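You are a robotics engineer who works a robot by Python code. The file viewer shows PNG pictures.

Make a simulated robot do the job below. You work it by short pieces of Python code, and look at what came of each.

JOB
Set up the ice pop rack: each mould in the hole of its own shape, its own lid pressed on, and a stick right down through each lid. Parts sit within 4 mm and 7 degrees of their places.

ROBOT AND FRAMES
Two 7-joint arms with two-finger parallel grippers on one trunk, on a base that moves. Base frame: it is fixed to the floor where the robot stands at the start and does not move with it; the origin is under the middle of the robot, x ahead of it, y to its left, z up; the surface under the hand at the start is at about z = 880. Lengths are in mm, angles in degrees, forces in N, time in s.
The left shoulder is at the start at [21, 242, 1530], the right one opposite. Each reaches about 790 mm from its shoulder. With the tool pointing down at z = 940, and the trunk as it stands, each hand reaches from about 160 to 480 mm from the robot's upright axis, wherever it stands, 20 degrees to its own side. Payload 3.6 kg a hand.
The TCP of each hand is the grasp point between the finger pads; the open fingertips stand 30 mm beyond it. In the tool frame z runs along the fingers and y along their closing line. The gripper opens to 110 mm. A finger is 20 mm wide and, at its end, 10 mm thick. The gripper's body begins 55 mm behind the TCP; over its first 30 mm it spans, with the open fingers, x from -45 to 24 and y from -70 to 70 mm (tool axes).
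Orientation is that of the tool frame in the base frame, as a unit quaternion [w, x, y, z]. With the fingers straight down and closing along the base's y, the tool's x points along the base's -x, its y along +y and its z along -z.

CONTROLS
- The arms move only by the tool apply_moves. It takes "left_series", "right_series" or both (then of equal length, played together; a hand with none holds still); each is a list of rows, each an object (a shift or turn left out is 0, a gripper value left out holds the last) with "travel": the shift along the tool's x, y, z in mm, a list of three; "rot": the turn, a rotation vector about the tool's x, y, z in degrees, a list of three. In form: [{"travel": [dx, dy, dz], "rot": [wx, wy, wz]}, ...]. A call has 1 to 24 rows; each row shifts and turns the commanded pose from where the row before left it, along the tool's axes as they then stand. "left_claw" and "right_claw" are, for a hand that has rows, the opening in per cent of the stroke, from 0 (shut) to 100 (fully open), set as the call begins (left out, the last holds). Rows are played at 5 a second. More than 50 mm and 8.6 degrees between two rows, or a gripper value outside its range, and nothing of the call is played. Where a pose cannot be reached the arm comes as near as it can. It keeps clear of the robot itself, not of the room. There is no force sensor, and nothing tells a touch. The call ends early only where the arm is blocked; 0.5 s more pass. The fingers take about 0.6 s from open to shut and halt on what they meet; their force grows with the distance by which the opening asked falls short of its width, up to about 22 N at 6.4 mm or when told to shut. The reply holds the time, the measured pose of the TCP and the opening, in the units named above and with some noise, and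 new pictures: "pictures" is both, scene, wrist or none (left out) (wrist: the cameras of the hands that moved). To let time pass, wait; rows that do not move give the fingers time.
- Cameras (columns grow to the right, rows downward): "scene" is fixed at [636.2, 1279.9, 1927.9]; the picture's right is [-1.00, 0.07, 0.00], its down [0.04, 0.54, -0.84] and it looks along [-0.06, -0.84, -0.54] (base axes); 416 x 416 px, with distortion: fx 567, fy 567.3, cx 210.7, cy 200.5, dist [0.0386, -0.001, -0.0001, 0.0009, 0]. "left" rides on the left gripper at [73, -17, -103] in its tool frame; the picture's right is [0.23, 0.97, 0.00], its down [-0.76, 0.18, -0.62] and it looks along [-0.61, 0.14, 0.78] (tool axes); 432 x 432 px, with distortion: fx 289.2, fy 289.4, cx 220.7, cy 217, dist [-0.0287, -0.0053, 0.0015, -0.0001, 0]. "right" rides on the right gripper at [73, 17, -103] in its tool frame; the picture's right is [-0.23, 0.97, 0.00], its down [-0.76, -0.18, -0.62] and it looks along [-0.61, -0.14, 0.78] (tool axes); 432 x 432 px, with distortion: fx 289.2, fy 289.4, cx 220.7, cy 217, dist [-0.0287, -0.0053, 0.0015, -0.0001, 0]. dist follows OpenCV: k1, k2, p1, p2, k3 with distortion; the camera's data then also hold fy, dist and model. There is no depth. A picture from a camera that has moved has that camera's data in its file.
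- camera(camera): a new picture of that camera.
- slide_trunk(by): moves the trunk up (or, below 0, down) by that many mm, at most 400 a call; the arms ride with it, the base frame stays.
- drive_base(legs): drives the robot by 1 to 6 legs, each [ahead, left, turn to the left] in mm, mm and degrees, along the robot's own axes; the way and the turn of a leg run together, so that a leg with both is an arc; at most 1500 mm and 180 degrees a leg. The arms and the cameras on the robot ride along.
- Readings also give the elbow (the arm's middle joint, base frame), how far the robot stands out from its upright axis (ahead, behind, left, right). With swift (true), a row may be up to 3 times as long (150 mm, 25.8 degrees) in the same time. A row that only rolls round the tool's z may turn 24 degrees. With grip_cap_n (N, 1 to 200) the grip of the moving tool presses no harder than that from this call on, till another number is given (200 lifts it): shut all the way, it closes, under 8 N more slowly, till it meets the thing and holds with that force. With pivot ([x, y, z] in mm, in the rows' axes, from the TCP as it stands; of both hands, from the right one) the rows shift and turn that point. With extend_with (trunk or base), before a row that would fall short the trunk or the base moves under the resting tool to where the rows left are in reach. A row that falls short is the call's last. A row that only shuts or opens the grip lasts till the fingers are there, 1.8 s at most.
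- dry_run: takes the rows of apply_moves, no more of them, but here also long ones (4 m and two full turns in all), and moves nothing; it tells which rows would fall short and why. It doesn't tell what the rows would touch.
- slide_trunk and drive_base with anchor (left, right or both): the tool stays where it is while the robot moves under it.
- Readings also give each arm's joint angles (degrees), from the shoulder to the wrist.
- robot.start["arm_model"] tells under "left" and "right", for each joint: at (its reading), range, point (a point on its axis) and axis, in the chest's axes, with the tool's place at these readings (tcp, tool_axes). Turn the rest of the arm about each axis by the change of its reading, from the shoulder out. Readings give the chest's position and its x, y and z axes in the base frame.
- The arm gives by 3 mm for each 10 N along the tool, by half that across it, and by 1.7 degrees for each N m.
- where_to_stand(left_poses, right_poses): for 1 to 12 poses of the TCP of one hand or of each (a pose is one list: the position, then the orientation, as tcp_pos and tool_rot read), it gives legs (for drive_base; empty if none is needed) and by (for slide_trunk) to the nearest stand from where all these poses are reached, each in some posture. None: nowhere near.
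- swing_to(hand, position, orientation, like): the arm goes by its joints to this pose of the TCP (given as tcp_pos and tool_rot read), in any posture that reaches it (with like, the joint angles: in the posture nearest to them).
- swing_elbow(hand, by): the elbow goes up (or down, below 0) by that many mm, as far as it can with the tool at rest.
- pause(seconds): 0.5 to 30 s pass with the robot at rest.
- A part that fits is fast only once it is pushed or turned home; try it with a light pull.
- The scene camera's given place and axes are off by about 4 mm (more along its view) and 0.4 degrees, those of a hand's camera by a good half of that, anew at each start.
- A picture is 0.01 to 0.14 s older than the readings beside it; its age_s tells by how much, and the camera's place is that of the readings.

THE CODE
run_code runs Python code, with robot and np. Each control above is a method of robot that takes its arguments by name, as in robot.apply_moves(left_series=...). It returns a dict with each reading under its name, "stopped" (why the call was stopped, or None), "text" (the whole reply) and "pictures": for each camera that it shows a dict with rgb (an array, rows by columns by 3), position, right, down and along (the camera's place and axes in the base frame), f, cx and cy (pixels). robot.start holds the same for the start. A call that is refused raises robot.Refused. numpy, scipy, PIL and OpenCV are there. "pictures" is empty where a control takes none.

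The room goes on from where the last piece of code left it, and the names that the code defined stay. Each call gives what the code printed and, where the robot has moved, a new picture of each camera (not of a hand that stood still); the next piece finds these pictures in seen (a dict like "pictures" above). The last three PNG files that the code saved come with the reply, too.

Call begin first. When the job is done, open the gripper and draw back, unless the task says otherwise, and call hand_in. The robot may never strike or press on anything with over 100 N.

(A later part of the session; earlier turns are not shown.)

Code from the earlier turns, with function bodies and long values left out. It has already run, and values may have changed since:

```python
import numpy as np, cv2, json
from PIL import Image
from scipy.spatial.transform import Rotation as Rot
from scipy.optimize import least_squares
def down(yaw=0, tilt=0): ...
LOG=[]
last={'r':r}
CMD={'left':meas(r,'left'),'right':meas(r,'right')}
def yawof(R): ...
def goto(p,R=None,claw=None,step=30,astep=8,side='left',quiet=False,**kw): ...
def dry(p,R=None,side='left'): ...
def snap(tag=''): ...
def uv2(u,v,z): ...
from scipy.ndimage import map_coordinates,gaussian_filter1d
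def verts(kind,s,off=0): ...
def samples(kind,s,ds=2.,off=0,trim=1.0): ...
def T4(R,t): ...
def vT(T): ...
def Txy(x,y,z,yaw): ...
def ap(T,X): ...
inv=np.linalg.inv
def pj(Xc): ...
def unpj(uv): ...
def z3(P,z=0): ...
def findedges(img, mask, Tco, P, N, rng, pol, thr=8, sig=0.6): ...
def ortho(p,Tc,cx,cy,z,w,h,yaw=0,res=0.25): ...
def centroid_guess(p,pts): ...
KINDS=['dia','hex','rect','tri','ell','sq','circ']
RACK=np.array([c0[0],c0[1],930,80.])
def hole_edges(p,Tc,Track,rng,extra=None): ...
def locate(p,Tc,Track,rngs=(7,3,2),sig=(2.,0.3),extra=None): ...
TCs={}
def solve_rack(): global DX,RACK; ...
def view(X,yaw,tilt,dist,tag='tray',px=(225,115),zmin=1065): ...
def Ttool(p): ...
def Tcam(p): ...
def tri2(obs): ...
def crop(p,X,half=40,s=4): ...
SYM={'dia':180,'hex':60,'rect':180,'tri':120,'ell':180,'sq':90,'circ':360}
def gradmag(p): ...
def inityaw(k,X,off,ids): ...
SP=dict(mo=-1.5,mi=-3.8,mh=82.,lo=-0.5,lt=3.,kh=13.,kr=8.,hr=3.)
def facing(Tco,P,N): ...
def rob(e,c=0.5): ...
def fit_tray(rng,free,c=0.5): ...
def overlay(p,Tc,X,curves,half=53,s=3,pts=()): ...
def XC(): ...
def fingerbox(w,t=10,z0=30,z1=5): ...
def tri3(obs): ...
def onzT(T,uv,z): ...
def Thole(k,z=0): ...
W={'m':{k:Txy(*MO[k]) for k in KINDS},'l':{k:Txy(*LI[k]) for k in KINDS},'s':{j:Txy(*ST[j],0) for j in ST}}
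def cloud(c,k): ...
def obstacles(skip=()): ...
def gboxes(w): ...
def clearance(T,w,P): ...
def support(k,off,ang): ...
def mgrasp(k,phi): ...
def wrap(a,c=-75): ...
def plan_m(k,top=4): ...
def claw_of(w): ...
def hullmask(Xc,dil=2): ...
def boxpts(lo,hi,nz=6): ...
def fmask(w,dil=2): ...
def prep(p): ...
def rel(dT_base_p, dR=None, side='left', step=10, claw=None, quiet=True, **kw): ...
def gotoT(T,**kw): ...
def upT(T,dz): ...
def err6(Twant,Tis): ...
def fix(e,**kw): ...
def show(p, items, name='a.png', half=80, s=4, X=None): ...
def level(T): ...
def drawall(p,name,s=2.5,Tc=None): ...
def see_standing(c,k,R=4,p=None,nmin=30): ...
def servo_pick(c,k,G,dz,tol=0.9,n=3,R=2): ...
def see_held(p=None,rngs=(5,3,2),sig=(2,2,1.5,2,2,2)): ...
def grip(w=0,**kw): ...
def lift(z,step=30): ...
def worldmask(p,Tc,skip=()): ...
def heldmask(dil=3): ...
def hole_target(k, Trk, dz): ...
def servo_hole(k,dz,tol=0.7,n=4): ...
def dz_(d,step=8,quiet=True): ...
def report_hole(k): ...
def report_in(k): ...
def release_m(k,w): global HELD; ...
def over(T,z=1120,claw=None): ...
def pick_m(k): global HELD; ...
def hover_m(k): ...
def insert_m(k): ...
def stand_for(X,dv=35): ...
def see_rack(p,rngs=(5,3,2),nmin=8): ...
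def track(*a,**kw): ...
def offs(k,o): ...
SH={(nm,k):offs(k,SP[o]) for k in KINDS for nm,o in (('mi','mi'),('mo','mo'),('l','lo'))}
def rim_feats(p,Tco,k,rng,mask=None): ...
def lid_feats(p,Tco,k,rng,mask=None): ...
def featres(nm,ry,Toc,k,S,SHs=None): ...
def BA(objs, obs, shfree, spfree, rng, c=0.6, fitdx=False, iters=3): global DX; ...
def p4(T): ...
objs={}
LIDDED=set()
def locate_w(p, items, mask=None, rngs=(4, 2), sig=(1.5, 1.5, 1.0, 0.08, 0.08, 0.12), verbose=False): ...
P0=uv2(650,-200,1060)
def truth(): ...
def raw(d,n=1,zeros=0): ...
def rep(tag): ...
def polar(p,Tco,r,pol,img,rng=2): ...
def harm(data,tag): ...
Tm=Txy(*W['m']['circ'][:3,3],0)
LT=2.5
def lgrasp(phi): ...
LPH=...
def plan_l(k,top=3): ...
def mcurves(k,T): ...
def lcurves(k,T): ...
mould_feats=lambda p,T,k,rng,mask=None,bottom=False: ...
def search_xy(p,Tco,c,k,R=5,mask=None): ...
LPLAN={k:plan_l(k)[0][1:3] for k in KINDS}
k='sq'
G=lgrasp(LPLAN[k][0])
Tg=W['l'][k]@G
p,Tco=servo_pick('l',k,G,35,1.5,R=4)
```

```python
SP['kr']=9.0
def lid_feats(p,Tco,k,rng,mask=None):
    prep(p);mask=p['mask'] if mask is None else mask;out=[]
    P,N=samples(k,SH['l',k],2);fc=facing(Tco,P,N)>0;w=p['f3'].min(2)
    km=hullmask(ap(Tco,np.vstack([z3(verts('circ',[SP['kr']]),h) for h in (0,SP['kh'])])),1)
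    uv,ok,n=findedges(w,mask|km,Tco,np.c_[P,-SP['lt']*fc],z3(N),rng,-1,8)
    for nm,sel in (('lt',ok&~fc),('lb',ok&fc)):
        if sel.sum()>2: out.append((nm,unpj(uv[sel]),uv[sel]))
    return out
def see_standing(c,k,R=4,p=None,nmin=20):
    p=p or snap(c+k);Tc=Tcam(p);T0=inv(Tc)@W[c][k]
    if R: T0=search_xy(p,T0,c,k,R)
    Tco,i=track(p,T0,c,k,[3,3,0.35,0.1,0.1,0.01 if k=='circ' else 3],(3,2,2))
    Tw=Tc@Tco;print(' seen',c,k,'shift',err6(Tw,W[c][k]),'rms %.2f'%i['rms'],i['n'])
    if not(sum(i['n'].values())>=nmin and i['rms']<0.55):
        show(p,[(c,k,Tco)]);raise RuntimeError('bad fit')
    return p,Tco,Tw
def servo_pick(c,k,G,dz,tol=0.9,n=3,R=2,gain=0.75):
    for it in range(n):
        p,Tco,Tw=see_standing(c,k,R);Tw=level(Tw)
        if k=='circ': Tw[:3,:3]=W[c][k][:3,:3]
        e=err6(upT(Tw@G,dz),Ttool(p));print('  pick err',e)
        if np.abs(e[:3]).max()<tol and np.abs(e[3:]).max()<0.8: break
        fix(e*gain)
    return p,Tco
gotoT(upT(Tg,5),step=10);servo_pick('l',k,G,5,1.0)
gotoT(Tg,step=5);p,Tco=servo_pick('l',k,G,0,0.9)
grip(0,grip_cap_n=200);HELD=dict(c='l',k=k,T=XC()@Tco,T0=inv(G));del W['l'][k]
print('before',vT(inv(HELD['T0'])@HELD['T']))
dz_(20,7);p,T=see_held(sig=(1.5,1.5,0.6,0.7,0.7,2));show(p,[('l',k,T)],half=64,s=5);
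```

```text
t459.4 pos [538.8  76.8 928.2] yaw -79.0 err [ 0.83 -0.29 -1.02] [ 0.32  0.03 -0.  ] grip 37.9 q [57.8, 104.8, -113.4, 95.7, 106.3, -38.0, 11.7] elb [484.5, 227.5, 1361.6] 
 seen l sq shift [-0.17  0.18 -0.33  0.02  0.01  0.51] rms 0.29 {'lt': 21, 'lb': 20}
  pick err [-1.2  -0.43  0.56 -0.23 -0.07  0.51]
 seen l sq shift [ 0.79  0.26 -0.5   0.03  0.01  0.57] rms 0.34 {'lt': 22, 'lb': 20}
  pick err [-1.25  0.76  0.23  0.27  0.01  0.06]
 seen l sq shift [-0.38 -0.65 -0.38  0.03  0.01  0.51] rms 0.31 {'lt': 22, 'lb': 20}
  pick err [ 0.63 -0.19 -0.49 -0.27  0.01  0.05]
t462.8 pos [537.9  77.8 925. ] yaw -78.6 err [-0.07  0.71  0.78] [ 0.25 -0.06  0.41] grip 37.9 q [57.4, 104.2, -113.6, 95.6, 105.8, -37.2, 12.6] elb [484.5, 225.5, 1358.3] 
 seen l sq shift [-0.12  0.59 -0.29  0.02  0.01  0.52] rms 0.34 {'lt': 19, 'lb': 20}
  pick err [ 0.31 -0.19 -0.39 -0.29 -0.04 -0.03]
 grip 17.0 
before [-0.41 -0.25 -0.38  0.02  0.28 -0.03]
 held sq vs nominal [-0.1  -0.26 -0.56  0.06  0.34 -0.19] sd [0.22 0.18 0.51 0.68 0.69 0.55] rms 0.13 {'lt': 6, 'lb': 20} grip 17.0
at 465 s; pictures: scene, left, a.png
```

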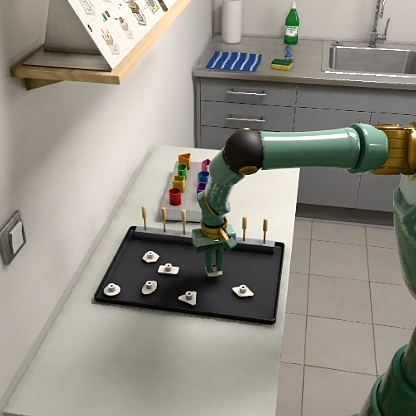

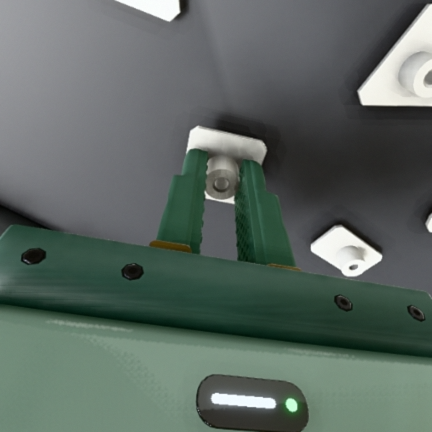

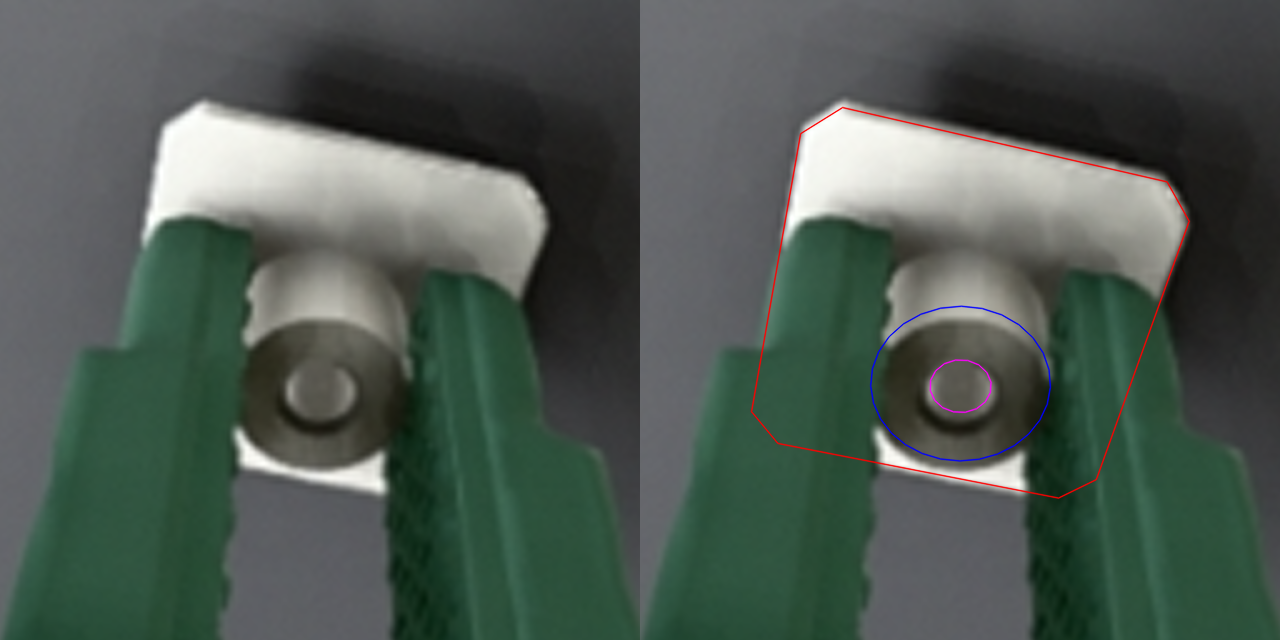

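```python
SP['kr']=8.7;SP['kh']=15.2
def rackmask(p,skip=()):
    prep(p);m=p['mask'].copy()
    if HELD:
        Q=cloud('l',HELD['k']) if HELD['c']=='l' else cloud(HELD['c'],HELD['k'])
        if HELD['c']=='l': Q=np.vstack([Q,z3(verts(HELD['k'],SH['mi',HELD['k']]),-9.5),z3(verts(HELD['k'],SH['l',HELD['k']]),-3)])
        m|=hullmask(ap(inv(XC())@HELD['T'],Q),1)
    Ti=inv(Tcam(p))
    for k in LIDDED: m|=hullmask(ap(Ti@W['l'][k],cloud('l',k)),2)
    return m
def lid_target(k,dz): return W['m'][k]@Txy(0,0,LT+dz,LPLAN[k][1])
def lid_state(k,verbose=True):
    p=snap('lid');Tc=locate_w(p,[('m',kk) for kk in KINDS if kk not in LIDDED],rackmask(p),verbose=verbose,sig=(0.9,0.9,0.6,0.06,0.06,0.1),rngs=(3,2))
    Tt=Tc@inv(XC());return p,Tc,Tt
def servo_lid(k,dz,tol=0.6,n=5,gain=0.7):
    for it in range(n):
        p,Tc,Tt=lid_state(k);Tl=Tt@HELD['T'];e=err6(lid_target(k,dz)@inv(HELD['T']),Tt);el=err6(lid_target(k,dz),Tl);print('  lid err',el)
        if np.linalg.norm(el[:2])<tol and abs(el[2])<1.5 and np.abs(el[3:]).max()<0.6: break
        assert np.abs(e[:3]).max()<8
        fix(e*(1 if np.abs(e[:3]).max()>2.5 else gain))
    return p,Tc
def showlid(p,Tc,k,name='b.png',half=64,s=5): show(p,[('l',k,inv(XC())@HELD['T'])]+[('m',kk,inv(Tc)@W['m'][kk]) for kk in KINDS],name=name,half=half,s=s)
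def hover_l(k):
    lift(1110);Tp=lid_target(k,50)@inv(HELD['T'])
    stand_for(Tp[:3,3],50);over(Tp,1110);gotoT(Tp)
    p,Tc=servo_lid(k,50,1.2,2)
    Tco,i=track(p,inv(Tc)@W['m'][k],'m',k,[2,2,0.2,0.05,0.05,0.01 if k=='circ' else 1],(3,2),mask=rackmask(p));print(' own rim',i['v'],i['sd'][[0,1,5]],'rms %.2f'%i['rms'],i['n'])
    showlid(p,Tc,k,'a.png',80,4)
    assert i['rms']<0.5 and sum(i['n'].values())>20 and np.abs(i['v'][:2]).max()<1.5
    dz_(-39,10);p,Tc=servo_lid(k,11,0.6);showlid(p,Tc,k)
hover_l('sq')
```

```text
base [ -23.  -106.4  -95.5] tcp [550.6, -285.1, 1108.9] 
t472.4 pos [ 620.8 -323.1 1111. ] yaw -99.7 err [-2.58 -1.02  1.  ] [ 0.15 -0.09 -0.09] grip 17.0 q [59.7, 117.2, -83.6, 90.1, 128.0, -79.8, -10.6] elb [485.6, -86.8, 1404.0] 
t473.3 pos [ 623.4 -323.1 1054.5] yaw -99.7 err [ 0.02 -1.02 -1.89] [ 0.15 -0.09 -0.09] grip 17.0 q [62.7, 112.3, -93.7, 86.9, 123.6, -70.6, -13.9] elb [493.9, -102.9, 1384.1] 
 loc [ 0.29  0.81 -0.39  0.01  0.    0.05] rms 0.24 408
  lid err [ 0.3   0.1   1.59 -0.13 -0.    0.01]
 loc [ 0.5   0.78 -0.24 -0.   -0.    0.02] rms 0.24 412
  lid err [-0.1  -0.49 -0.23 -0.12 -0.05  0.  ]
 own rim [ 0.02  0.02  0.04  0.   -0.    0.29] [0.14 0.1  0.48] rms 0.24 {'mi': 24, 'mo': 31}
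 loc [0.48 0.32 0.48 0.01 0.03 0.1 ] rms 0.27 314
  lid err [ 0.63 -1.18 -1.79  0.02  0.02  0.04]
 loc [ 0.3   0.32 -0.35 -0.04  0.04 -0.04] rms 0.27 314
  lid err [ 0.52 -0.92 -0.4  -0.16  0.01  0.01]
 loc [-0.47  0.86  0.12 -0.01  0.04  0.04] rms 0.27 308
  lid err [-0.53  0.44 -0.89 -0.11 -0.08  0.01]
 loc [ 0.73  1.36  0.09 -0.03  0.04  0.03] rms 0.27 311
  lid err [ 0.27 -0.26 -0.23  0.36  0.01  0.01]
at 480 s; pictures: scene, right, left, a.png, b.png
```

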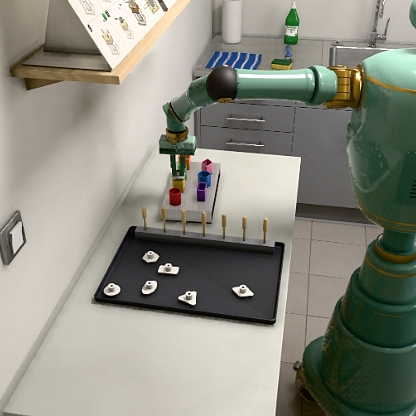

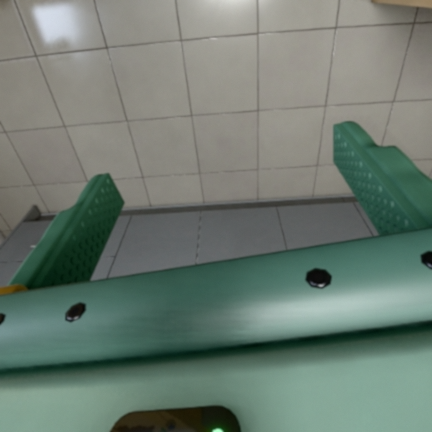

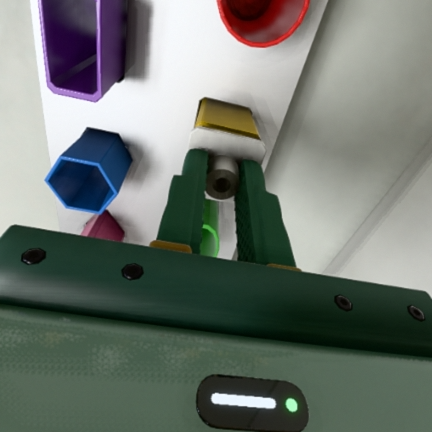

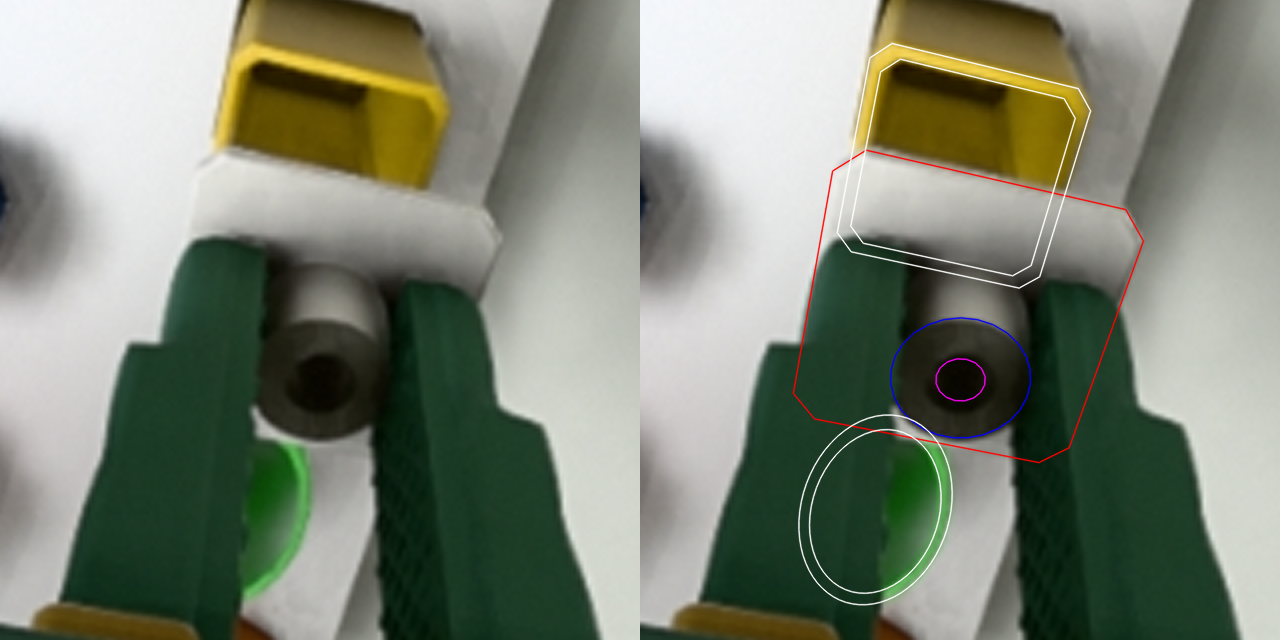

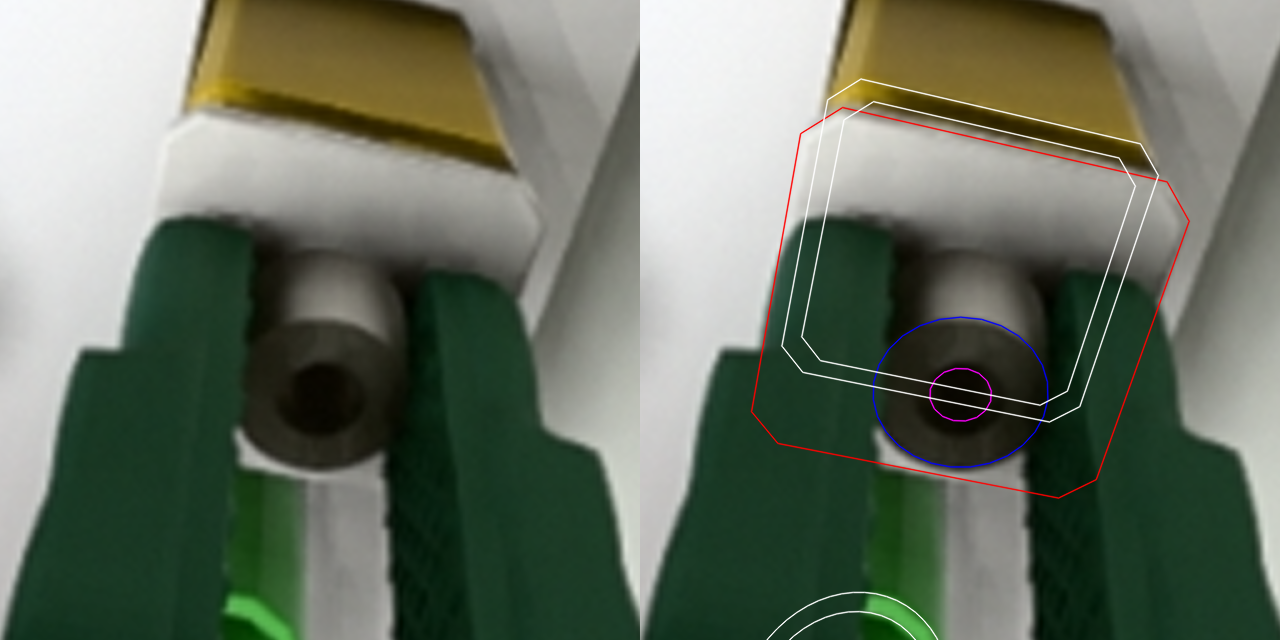

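```python
def lidlog(k,ref=None):
    p,Tc,Tt=lid_state(k,False);Tl=Tt@HELD['T'];r_=vT(inv(W['m'][k]@Txy(0,0,0,LPLAN[k][1]))@Tl)
    print('  plate over rim',r_,'tcp-cmd %.1f'%(Tt[2,3]-CMD['left'][0][2]),'grip',p['grip']);return p,Tc,r_[2],Tt[2,3]-CMD['left'][0][2]
seq=[lidlog('sq')[0]]
for j in range(6):
    dz_(-2.5,2.5);seq.append(lidlog('sq')[0])
def strip(ps,name='a.png',box=(165,85,285,215),s=3,cols=4):
    ims=[cv2.resize(q['rgb'][box[1]:box[3],box[0]:box[2]],None,fx=s,fy=s,interpolation=cv2.INTER_CUBIC) for q in ps]
    cols=min(cols,len(ims))
    while len(ims)%cols: ims.append(ims[0]*0)
    Image.fromarray(np.vstack([np.hstack(ims[i:i+cols]) for i in range(0,len(ims),cols)])).save(name)
strip(seq)
```

```text
plate over rim [ 0.15  0.31 13.73 -0.07  0.36 -0.01] tcp-cmd 0.2 grip 17.0
  plate over rim [ 0.42 -0.49 11.14 -0.    0.39 -0.02] tcp-cmd 0.1 grip 17.0
  plate over rim [ 0.13 -0.67  7.61  0.07  0.31 -0.03] tcp-cmd -0.9 grip 17.0
  plate over rim [ 0.92 -0.63  5.27 -0.02  0.45 -0.02] tcp-cmd -0.7 grip 17.0
  plate over rim [ 0.32 -0.83  3.17  0.06  0.37 -0.03] tcp-cmd -0.3 grip 17.0
  plate over rim [ 0.31 -0.31  2.94 -0.14  0.27 -0.02] tcp-cmd 1.9 grip 17.0
  plate over rim [ 0.33 -0.1   2.94 -0.14  0.39  0.04] tcp-cmd 4.4 grip 17.0
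at 486 s; pictures: scene, left, a.png
```

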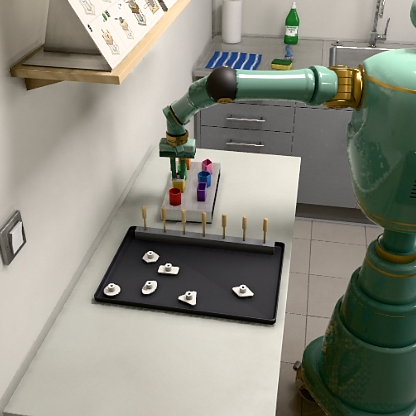

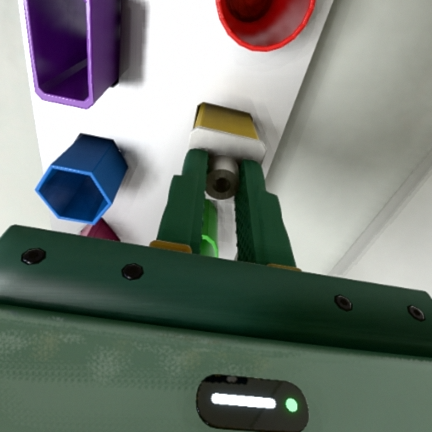

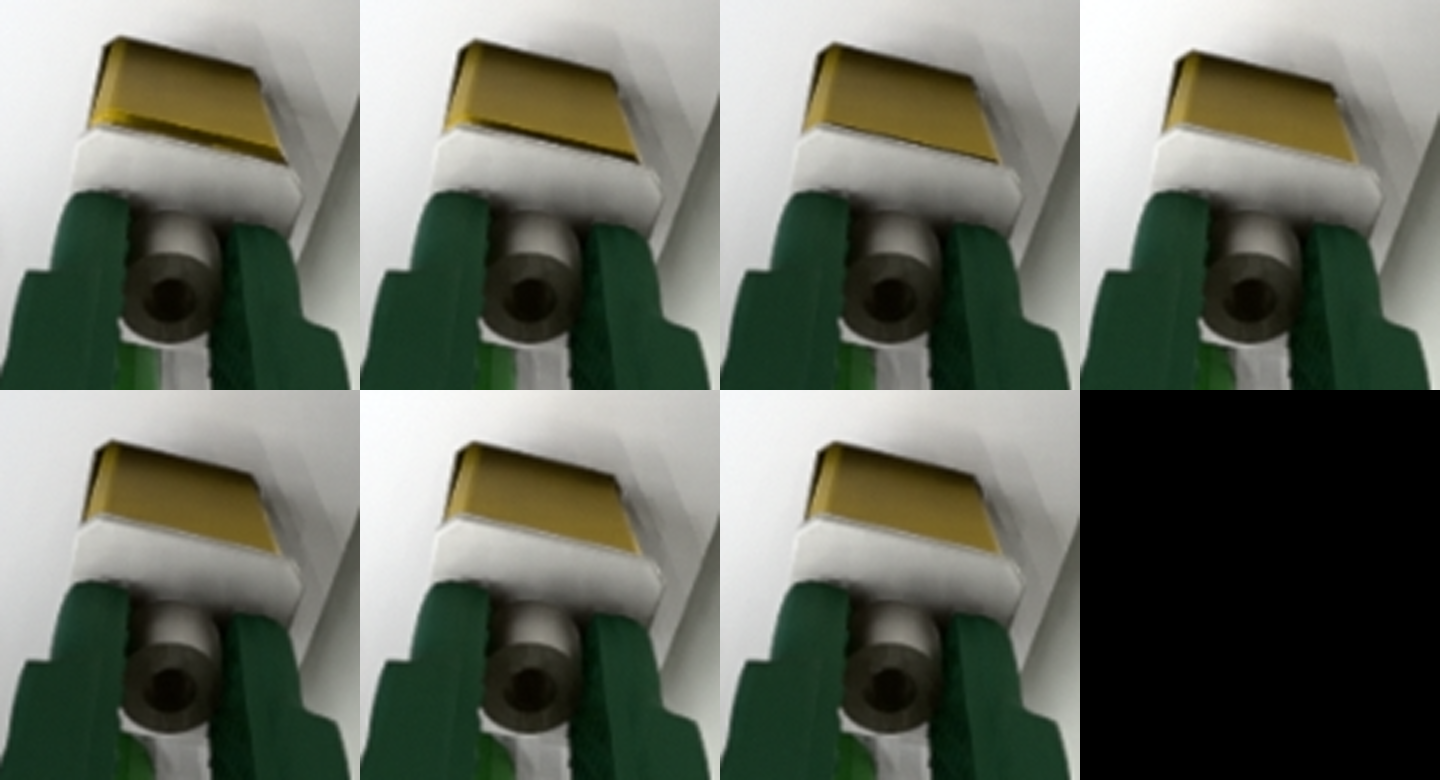

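```python
seq=[]
for j in range(2):
    dz_(-2.5,2.5);o=lidlog('sq');seq.append(o[0])
dz_(o[3],3);o=lidlog('sq');seq.append(o[0])
dz_(6,2);o=lidlog('sq');seq.append(o[0])
strip(seq,box=(170,80,280,200),s=4,cols=2)
```

```text
plate over rim [ 0.09 -0.1   2.38 -0.18  0.39  0.1 ] tcp-cmd 6.4 grip 16.9
  plate over rim [ 0.11  0.21  2.05 -0.29  0.48  0.12] tcp-cmd 8.5 grip 16.9
  plate over rim [-0.13 -0.03  2.04  0.06  0.31  0.02] tcp-cmd -0.0 grip 16.9
  plate over rim [-0.3  -0.23  6.9   0.05  0.32 -0.  ] tcp-cmd -1.1 grip 16.9
at 491 s; pictures: scene, left, a.png
```

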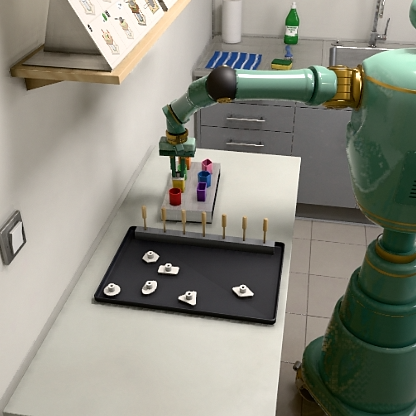

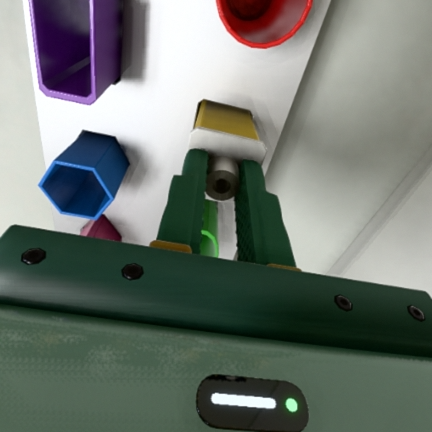

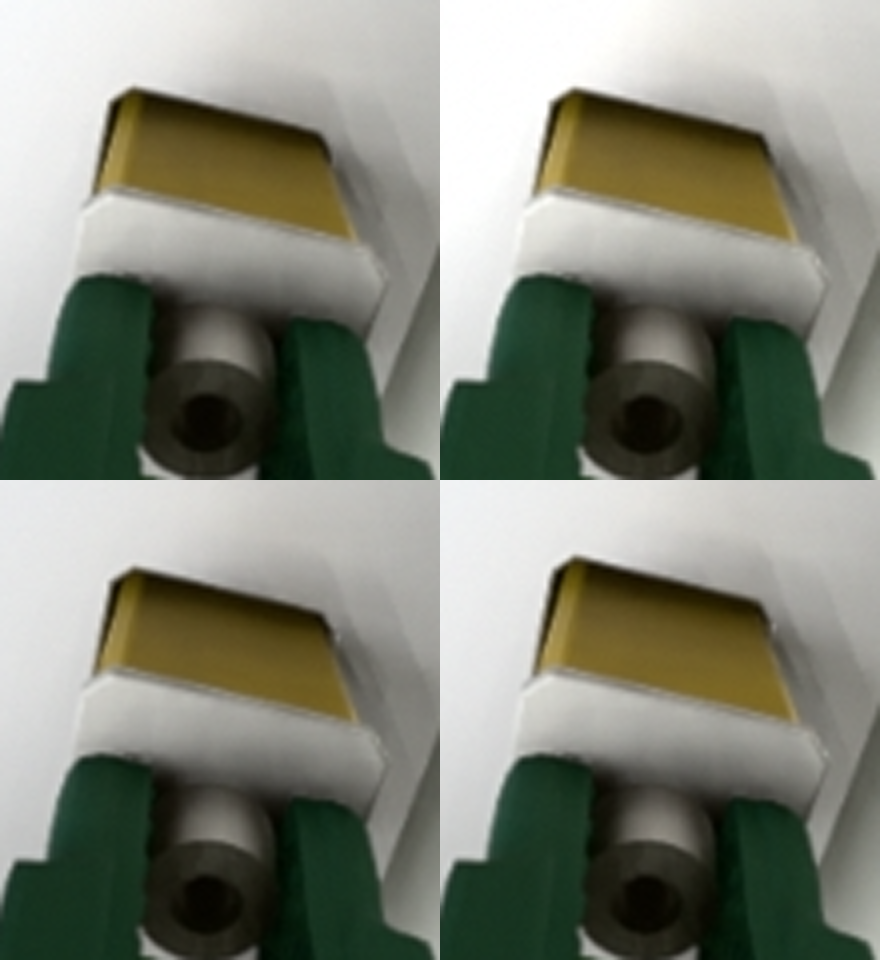

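```python
dz_(7,3);o=lidlog('sq')
ref=[q for q in LOG if q['tag']=='lid'][-12]
strip([ref,o[0]],box=(170,80,280,200),s=5,cols=2)
```

```text
plate over rim [ 0.2  -0.4  14.11  0.02  0.42 -0.02] tcp-cmd -0.9 grip 16.9
at 492 s; pictures: scene, left, a.png
```

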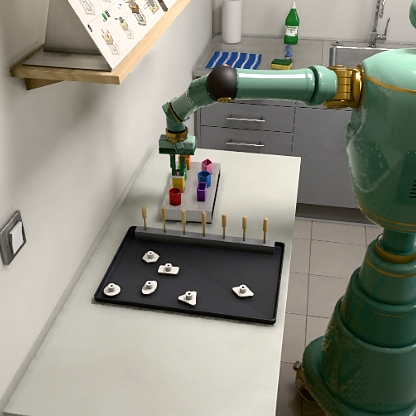

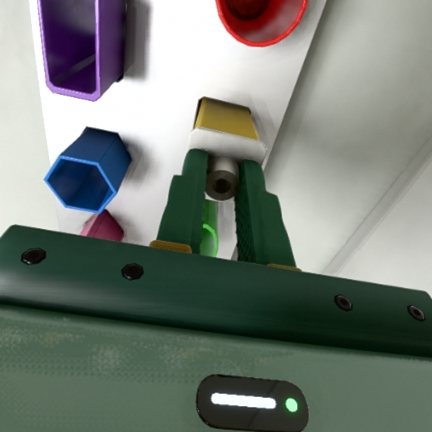

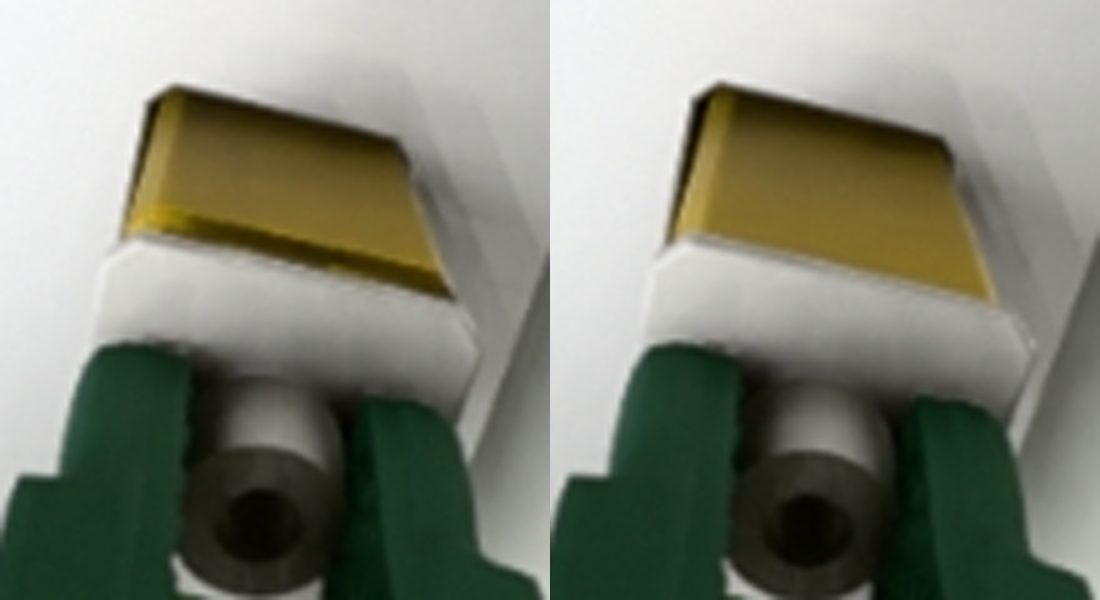

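```python
LT=3.0
def finish_l(k,h):
    global HELD
    dz_(-(h-2.0)-4,4);o=lidlog(k);dz_(o[3]-0.5,3);o=lidlog(k)
    Tl=level(o[1]@inv(XC())@HELD['T']);Tl[2,3]=W['m'][k][2,3]+LT
    grip(36);HELD={};W['l'][k]=Tl;LIDDED.add(k);dz_(45,15)
    p=snap('lidded');Tc=locate_w(p,[('m',kk) for kk in KINDS if kk not in LIDDED],rackmask(p),verbose=True,sig=(0.9,0.9,0.6,0.06,0.06,0.1),rngs=(3,2))
    show(p,[('l',k,inv(Tc)@Tl)],name='c.png',half=64,s=5)
finish_l('sq',o[2])
```

```text
plate over rim [ 0.05  0.75  2.22 -0.33  0.41  0.02] tcp-cmd 3.3 grip 16.9
  plate over rim [-0.03  0.52  2.13 -0.06  0.41  0.01] tcp-cmd 0.4 grip 16.9
 grip 35.3 
 loc [ 0.93  0.54 -0.33  0.03  0.    0.08] rms 0.23 418
at 497 s; pictures: scene, left, c.png
```

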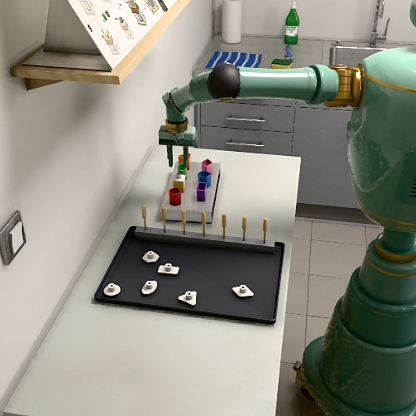

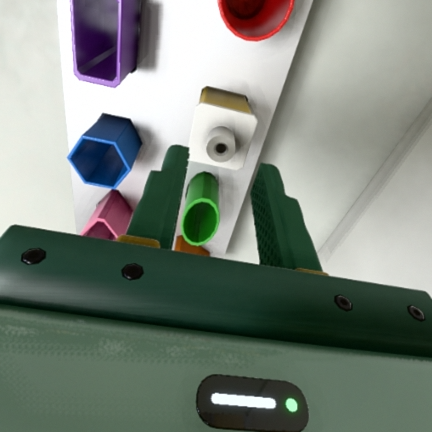

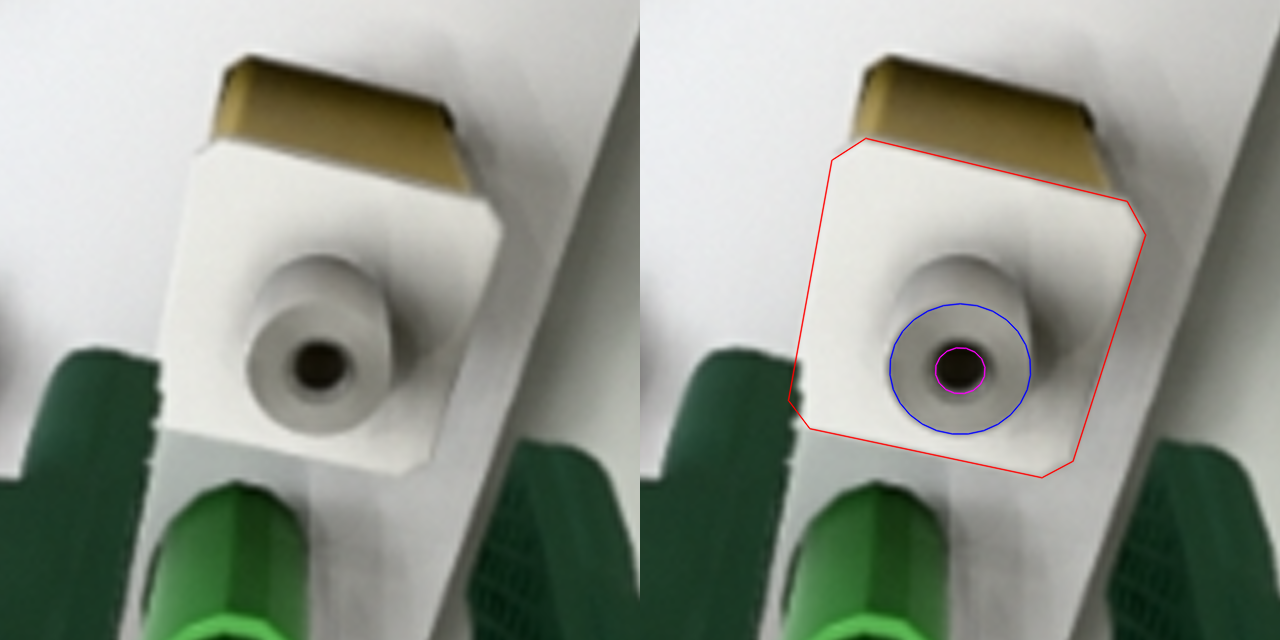

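```python
def pick_l(k):
    global HELD
    G=lgrasp(LPLAN[k][0]);Tg=W['l'][k]@G
    c=clearance(Tg,38,obstacles([('l',k)]));print('clearance',c);assert c>10
    lift(1110);stand_for(Tg[:3,3]);over(Tg,1080,claw_of(38))
    d=dry(Tg[:3,3]);assert 'every row' in d,d
    gotoT(upT(Tg,35));servo_pick('l',k,G,35,1.5,2,R=4)
    gotoT(upT(Tg,5),step=10,quiet=True);servo_pick('l',k,G,5,1.0,2)
    gotoT(Tg,step=5);p,Tco=servo_pick('l',k,G,0,0.9,4)
    grip(0);T=XC()@Tco;T[1,3]*=0.3;HELD=dict(c='l',k=k,T=T,T0=inv(G));del W['l'][k]
    print('before',vT(inv(HELD['T0'])@HELD['T']))
    dz_(20,7);p=snap('held');sig=(1.5,1.5,0.4,0.4,0.4,0.01 if k=='circ' else 2)
    Tco,i=track(p,inv(XC())@T,'l',k,sig,(4,2,2),mask=fmask(p['grip'],1));HELD['T']=XC()@Tco
    print(' held',vT(inv(HELD['T0'])@HELD['T']),'sd',i['sd'],'rms %.2f'%i['rms'],i['n'],p['grip']);show(p,[('l',k,Tco)],half=64,s=4,name='d.png')
    assert 15.5<p['grip']<18.5 and i['rms']<0.5
def press_l(k):
    o=lidlog(k);ref=o[0];z0=o[3]
    dz_(-6,3);o=lidlog(k);assert o[3]-z0<2.5
    dz_(-(o[2]-LT)-2,2.5);o=lidlog(k);assert o[2]<4.2,'not seated'
    dz_(-7.5,2.5);o=lidlog(k);assert o[2]<3.8
    dz_(o[3]-z0,3);dz_(11.5,3);o=lidlog(k)
    strip([ref,o[0]],box=(165,75,285,195),s=5,cols=2);return o[2]
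pick_l('tri');hover_l('tri')
```

```text
clearance 73.41052471855708
base [-84.4 339.8 -95.2] tcp [679.0, 133.9, 1109.0] 
t502.1 pos [ 609.   160.5 1079.9] yaw -64.9 err [ 0.68  0.1  -0.1 ] [0.16 0.03 0.17] grip 38.0 q [54.5, 123.0, -89.3, 108.6, 118.5, -63.5, 29.3] elb [528.9, 385.8, 1436.0] 
t503.7 pos [609.8 160.2 958.4] yaw -65.3 err [ 1.48 -0.2  -0.75] [ 0.12  0.19 -0.15] grip 38.0 q [54.9, 107.6, -106.7, 97.9, 108.6, -42.7, 25.4] elb [551.2, 325.5, 1378.7] 
 seen l tri shift [ 0.4  -0.74 -0.24  0.01  0.01  0.19] rms 0.16 {'lt': 15, 'lb': 44}
  pick err [-1.5  -0.28  0.86 -0.21 -0.2   0.23]
 seen l tri shift [ 0.57 -0.33 -0.25  0.02  0.01  0.17] rms 0.21 {'lt': 10, 'lb': 29}
  pick err [-0.28 -1.    0.58 -0.14 -0.24  0.24]
t506.4 pos [609.  160.7 922.5] yaw -65.1 err [ 0.68  0.3  -1.65] [0.18 0.29 0.01] grip 38.0 q [53.7, 102.2, -111.2, 93.6, 108.3, -35.9, 23.5] elb [553.7, 303.2, 1359.0] 
 seen l tri shift [ 0.24 -0.24 -0.4   0.02  0.02  0.14] rms 0.25 {'lt': 10, 'lb': 27}
  pick err [-0.32 -1.61  0.65 -0.17 -0.21  0.16]
 seen l tri shift [ 0.12 -1.23 -0.31  0.02  0.01 -0.16] rms 0.23 {'lt': 9, 'lb': 28}
  pick err [-0.44 -0.24  0.33  0.07  0.07 -0.16]
 grip 16.4 
before [-0.13  0.09  0.33  0.12 -0.02 -0.16]
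 held [ 0.31  0.33  0.31  0.11 -0.01 -0.79] sd [0.14 0.17 0.4  0.4  0.4  0.43] rms 0.12 {'lb': 27} 16.4
base [ -17.4 -245.3  -94.7] tcp [528.9, -422.8, 1110.6] 
t519.0 pos [ 598.7 -474.5 1109.9] yaw -68.8 err [ 2.74  0.47 -0.1 ] [-0.24  0.02  0.14] grip 16.4 q [52.0, 113.6, -78.0, 87.4, 129.6, -77.0, 18.8] elb [466.0, -239.0, 1413.9] 
t519.9 pos [ 599.7 -473.  1055.6] yaw -68.8 err [ 3.74  1.97 -0.23] [-0.24  0.02  0.14] grip 16.4 q [51.7, 108.9, -85.5, 84.6, 126.6, -67.2, 14.8] elb [467.4, -259.5, 1391.2] 
 loc [-0.31  0.27 -0.05 -0.    0.   -0.01] rms 0.21 187
  lid err [-3.01 -1.77  0.39  0.25 -0.07 -0.08]
 loc [-0.7  -0.9  -0.39 -0.02  0.02  0.04] rms 0.22 194
  lid err [ 1.1   0.25 -0.34 -0.25  0.02 -0.04]
 own rim [ 0.06  0.09  0.    0.   -0.   -0.1 ] [0.12 0.12 0.42] rms 0.17 {'mi': 29, 'mo': 18}
 loc [ 1.01  0.61  0.27  0.01 -0.02 -0.12] rms 0.26 163
  lid err [ 1.72 -1.06 -1.46 -0.21 -0.03 -0.08]
 loc [ 0.52  0.76 -0.56  0.01 -0.01 -0.03] rms 0.26 157
  lid err [ 0.95 -0.35 -0.38 -0.25 -0.01 -0.04]
 loc [ 0.7   1.32  0.04  0.01 -0.01  0.03] rms 0.27 147
  lid err [-0.13 -0.01  0.01  0.33 -0.04 -0.  ]
at 525 s; pictures: scene, right, left, d.png, a.png, b.png
```

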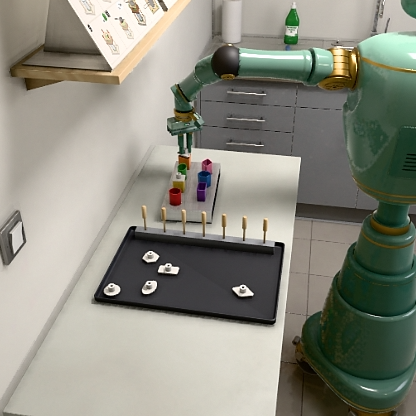

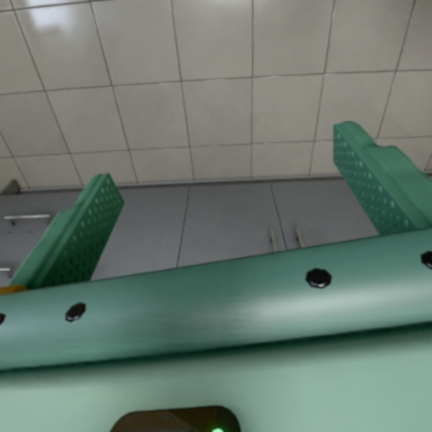

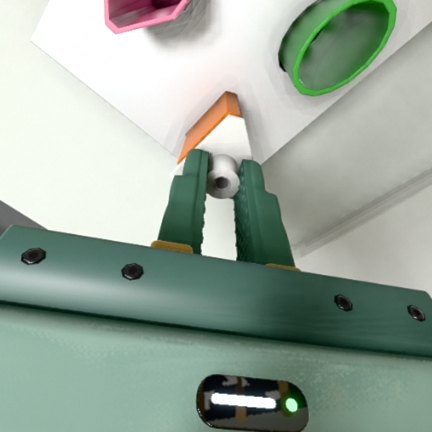

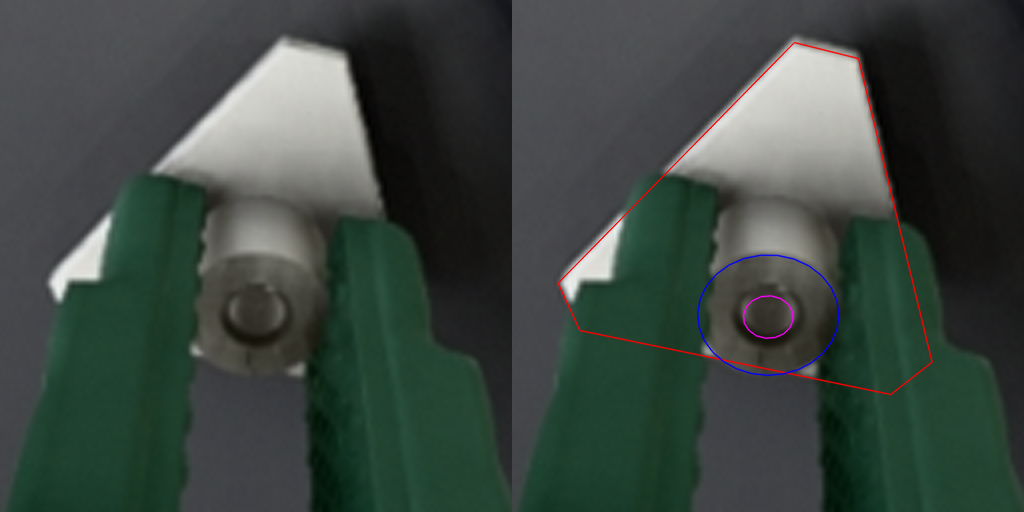

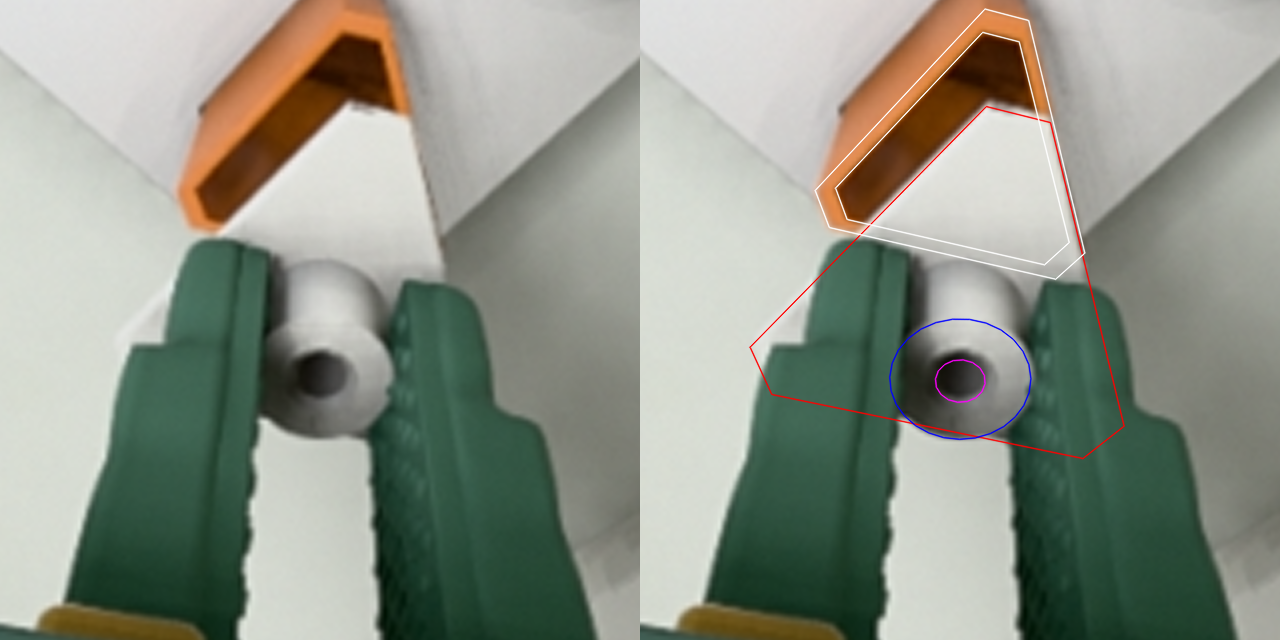

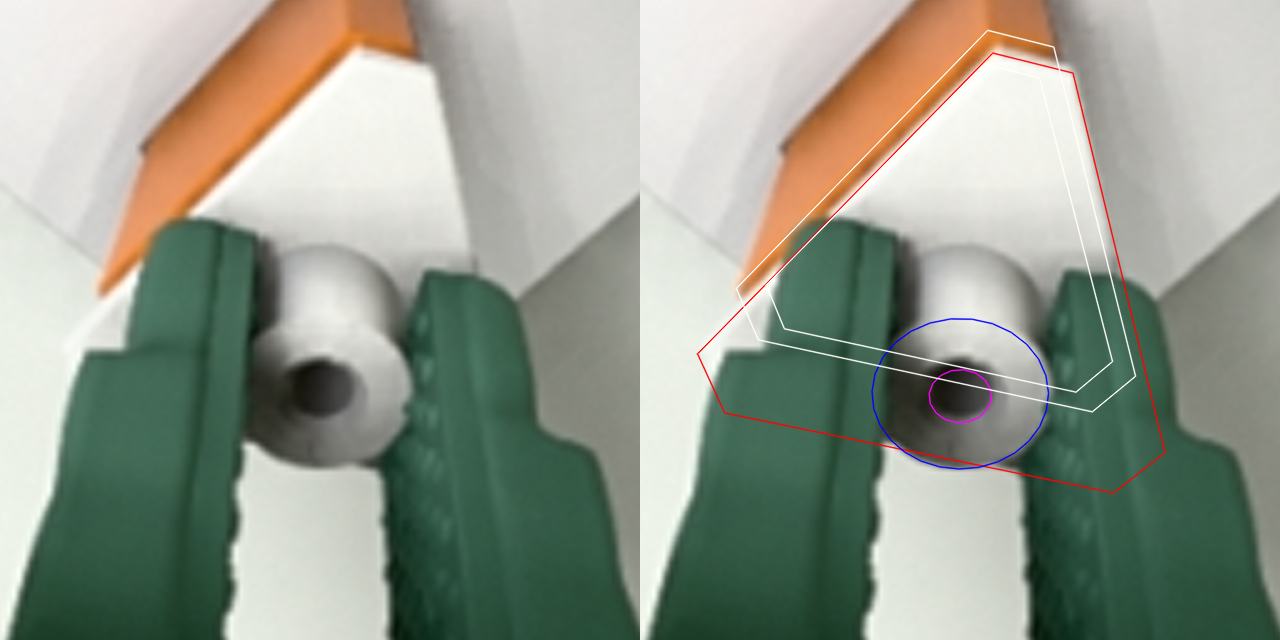

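```python
h=press_l('tri')
```

```text
plate over rim [ 0.13 -0.07 13.99 -0.17  0.27  0.01] tcp-cmd -0.0 grip 16.2
  plate over rim [ 0.07  0.71  8.   -0.05  0.2   0.03] tcp-cmd -0.0 grip 16.2
  plate over rim [ 0.12 -0.4   3.67 -0.15  0.23  0.12] tcp-cmd 2.7 grip 16.2
  plate over rim [-0.08 -0.72  3.04 -0.49  0.11  0.05] tcp-cmd 9.5 grip 16.3
  plate over rim [-0.3  -0.51 13.65 -0.13  0.12 -0.25] tcp-cmd -0.9 grip 16.3
at 533 s; pictures: scene, a.png
```

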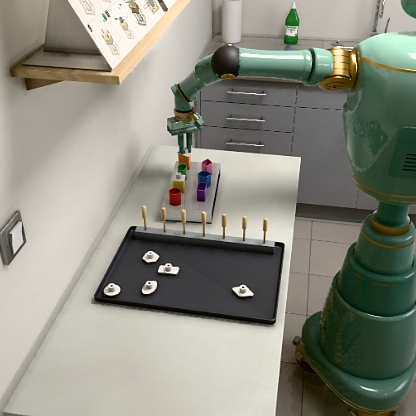

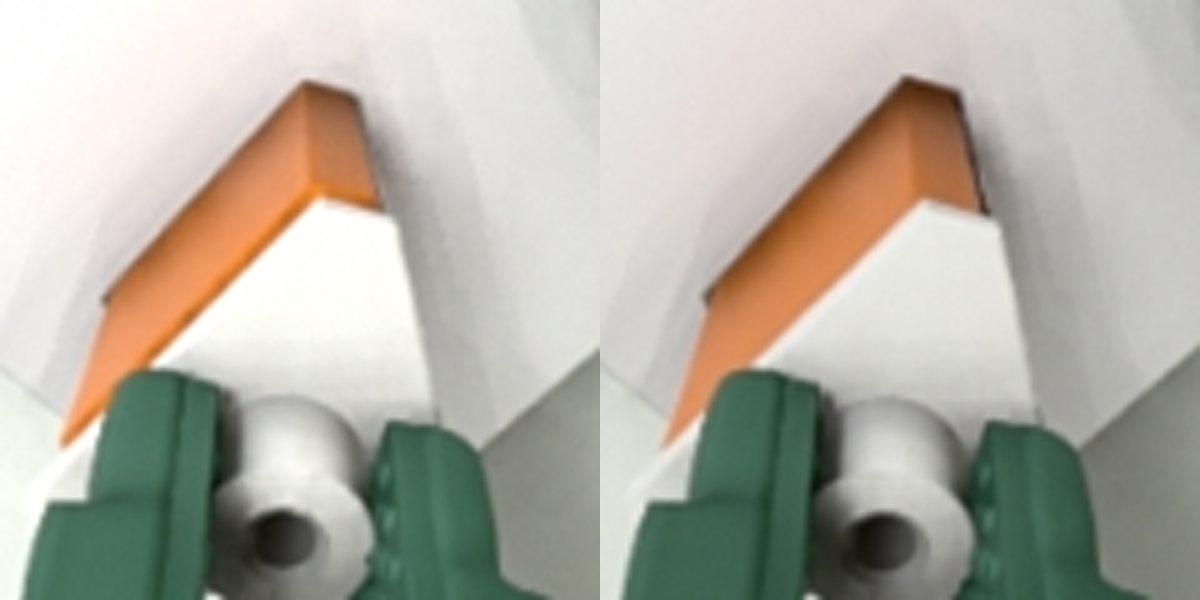

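```python
finish_l('tri',h)
pick_l('dia');hover_l('dia')
```

```text
plate over rim [-0.14 -0.6   3.11 -0.24  0.09 -0.15] tcp-cmd 4.2 grip 16.3
  plate over rim [-0.28 -0.79  3.19 -0.13  0.08 -0.19] tcp-cmd 0.6 grip 16.3
 grip 35.9 
 loc [ 0.21  0.33  0.11  0.   -0.   -0.  ] rms 0.22 140
clearance 99
base [-212.3  275.7  -95.1] tcp [531.2, 68.2, 1110.9] 
t543.4 pos [ 465.9  142.3 1081.3] yaw -29.5 err [ 1.33 -1.99  1.3 ] [-0.28 -0.16 -0.12] grip 38.0 q [43.7, 126.3, -86.6, 110.5, 121.8, -54.0, 58.0] elb [377.2, 342.3, 1461.7] 
t544.8 pos [464.5 145.6 962.5] yaw -29.7 err [-0.07  1.31  3.47] [-0.25 -0.05 -0.23] grip 38.0 q [41.8, 109.8, -99.8, 101.2, 110.0, -35.1, 58.0] elb [407.6, 286.3, 1399.0] 
 seen l dia shift [ 0.92  1.08 -0.21  0.    0.01 -0.08] rms 0.09 {'lt': 36, 'lb': 31}
  pick err [ 1.26 -0.23 -3.72  0.17  0.07  0.17]
 seen l dia shift [ 0.71  0.37 -0.59  0.01  0.03 -0.08] rms 0.19 {'lt': 37, 'lb': 31}
  pick err [ 0.06  1.97  0.1  -0.31  0.16  0.18]
 seen l dia shift [-0.02 -0.34 -0.37  0.01  0.02 -0.  ] rms 0.15 {'lt': 22, 'lb': 28}
  pick err [-1.31 -0.51  0.77  0.22  0.03 -0.2 ]
 seen l dia shift [ 0.27  0.09 -0.73  0.02  0.04  0.26] rms 0.31 {'lt': 21, 'lb': 27}
  pick err [ 0.44  0.08  2.53  0.3   0.06 -0.02]
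t550.7 pos [465.2 143.8 923.7] yaw -29.5 err [ 0.63 -0.49 -0.33] [ 0.33 -0.09 -0.12] grip 38.0 q [40.4, 103.4, -103.0, 96.1, 109.0, -30.2, 57.2] elb [410.9, 267.8, 1376.5] 
 seen l dia shift [ 0.5   0.06 -0.48  0.01  0.02  0.01] rms 0.22 {'lt': 22, 'lb': 26}
  pick err [ 0.42 -0.23  0.08 -0.34  0.12  0.33]
 grip 16.9 
before [-0.51  0.06  0.08  0.36  0.04  0.33]
 held [-0.46 -0.07  0.14  0.36  0.16  0.11] sd [0.18 0.13 0.35 0.4  0.35 0.39] rms 0.15 {'lt': 7, 'lb': 24} 16.9
base [ -20.8 -235.6  -95. ] tcp [530.1, -397.8, 1109.4] 
t562.7 pos [ 522.9 -421.6 1107.8] yaw -100.0 err [-1.24  2.09 -2.2 ] [ 0.02 -0.12 -0.03] grip 16.9 q [58.2, 125.2, -84.3, 110.7, 121.0, -73.1, -0.8] elb [441.6, -175.9, 1430.6] 
t563.5 pos [ 523.3 -422.6 1056.8] yaw -99.8 err [-0.84  1.09  0.75] [ 0.02 -0.12  0.13] grip 16.9 q [58.5, 120.1, -92.5, 108.3, 114.0, -63.7, -1.8] elb [451.3, -194.0, 1410.5] 
 loc [ 0.4   0.06 -0.48 -0.    0.01 -0.01] rms 0.21 231
  lid err [ 1.78 -1.69 -0.22 -0.08  0.01 -0.07]
 loc [-0.37  1.09  0.35  0.01  0.   -0.03] rms 0.22 235
  lid err [ 0.08  0.26 -0.09 -0.09  0.08 -0.1 ]
 own rim [-0.11 -0.01  0.   -0.    0.   -0.3 ] [0.13 0.11 0.48] rms 0.17 {'mi': 24, 'mo': 29}
 loc [ 0.45  0.6   0.42 -0.01 -0.03 -0.04] rms 0.25 185
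  lid err [-0.05 -1.76 -0.38 -0.07  0.03 -0.08]
 loc [ 0.01  1.07  0.2  -0.   -0.02 -0.02] rms 0.27 182
  lid err [-0.3  -0.11  0.86  0.17 -0.01  0.24]
at 568 s; pictures: scene, right, left, d.png, a.png, b.png
```

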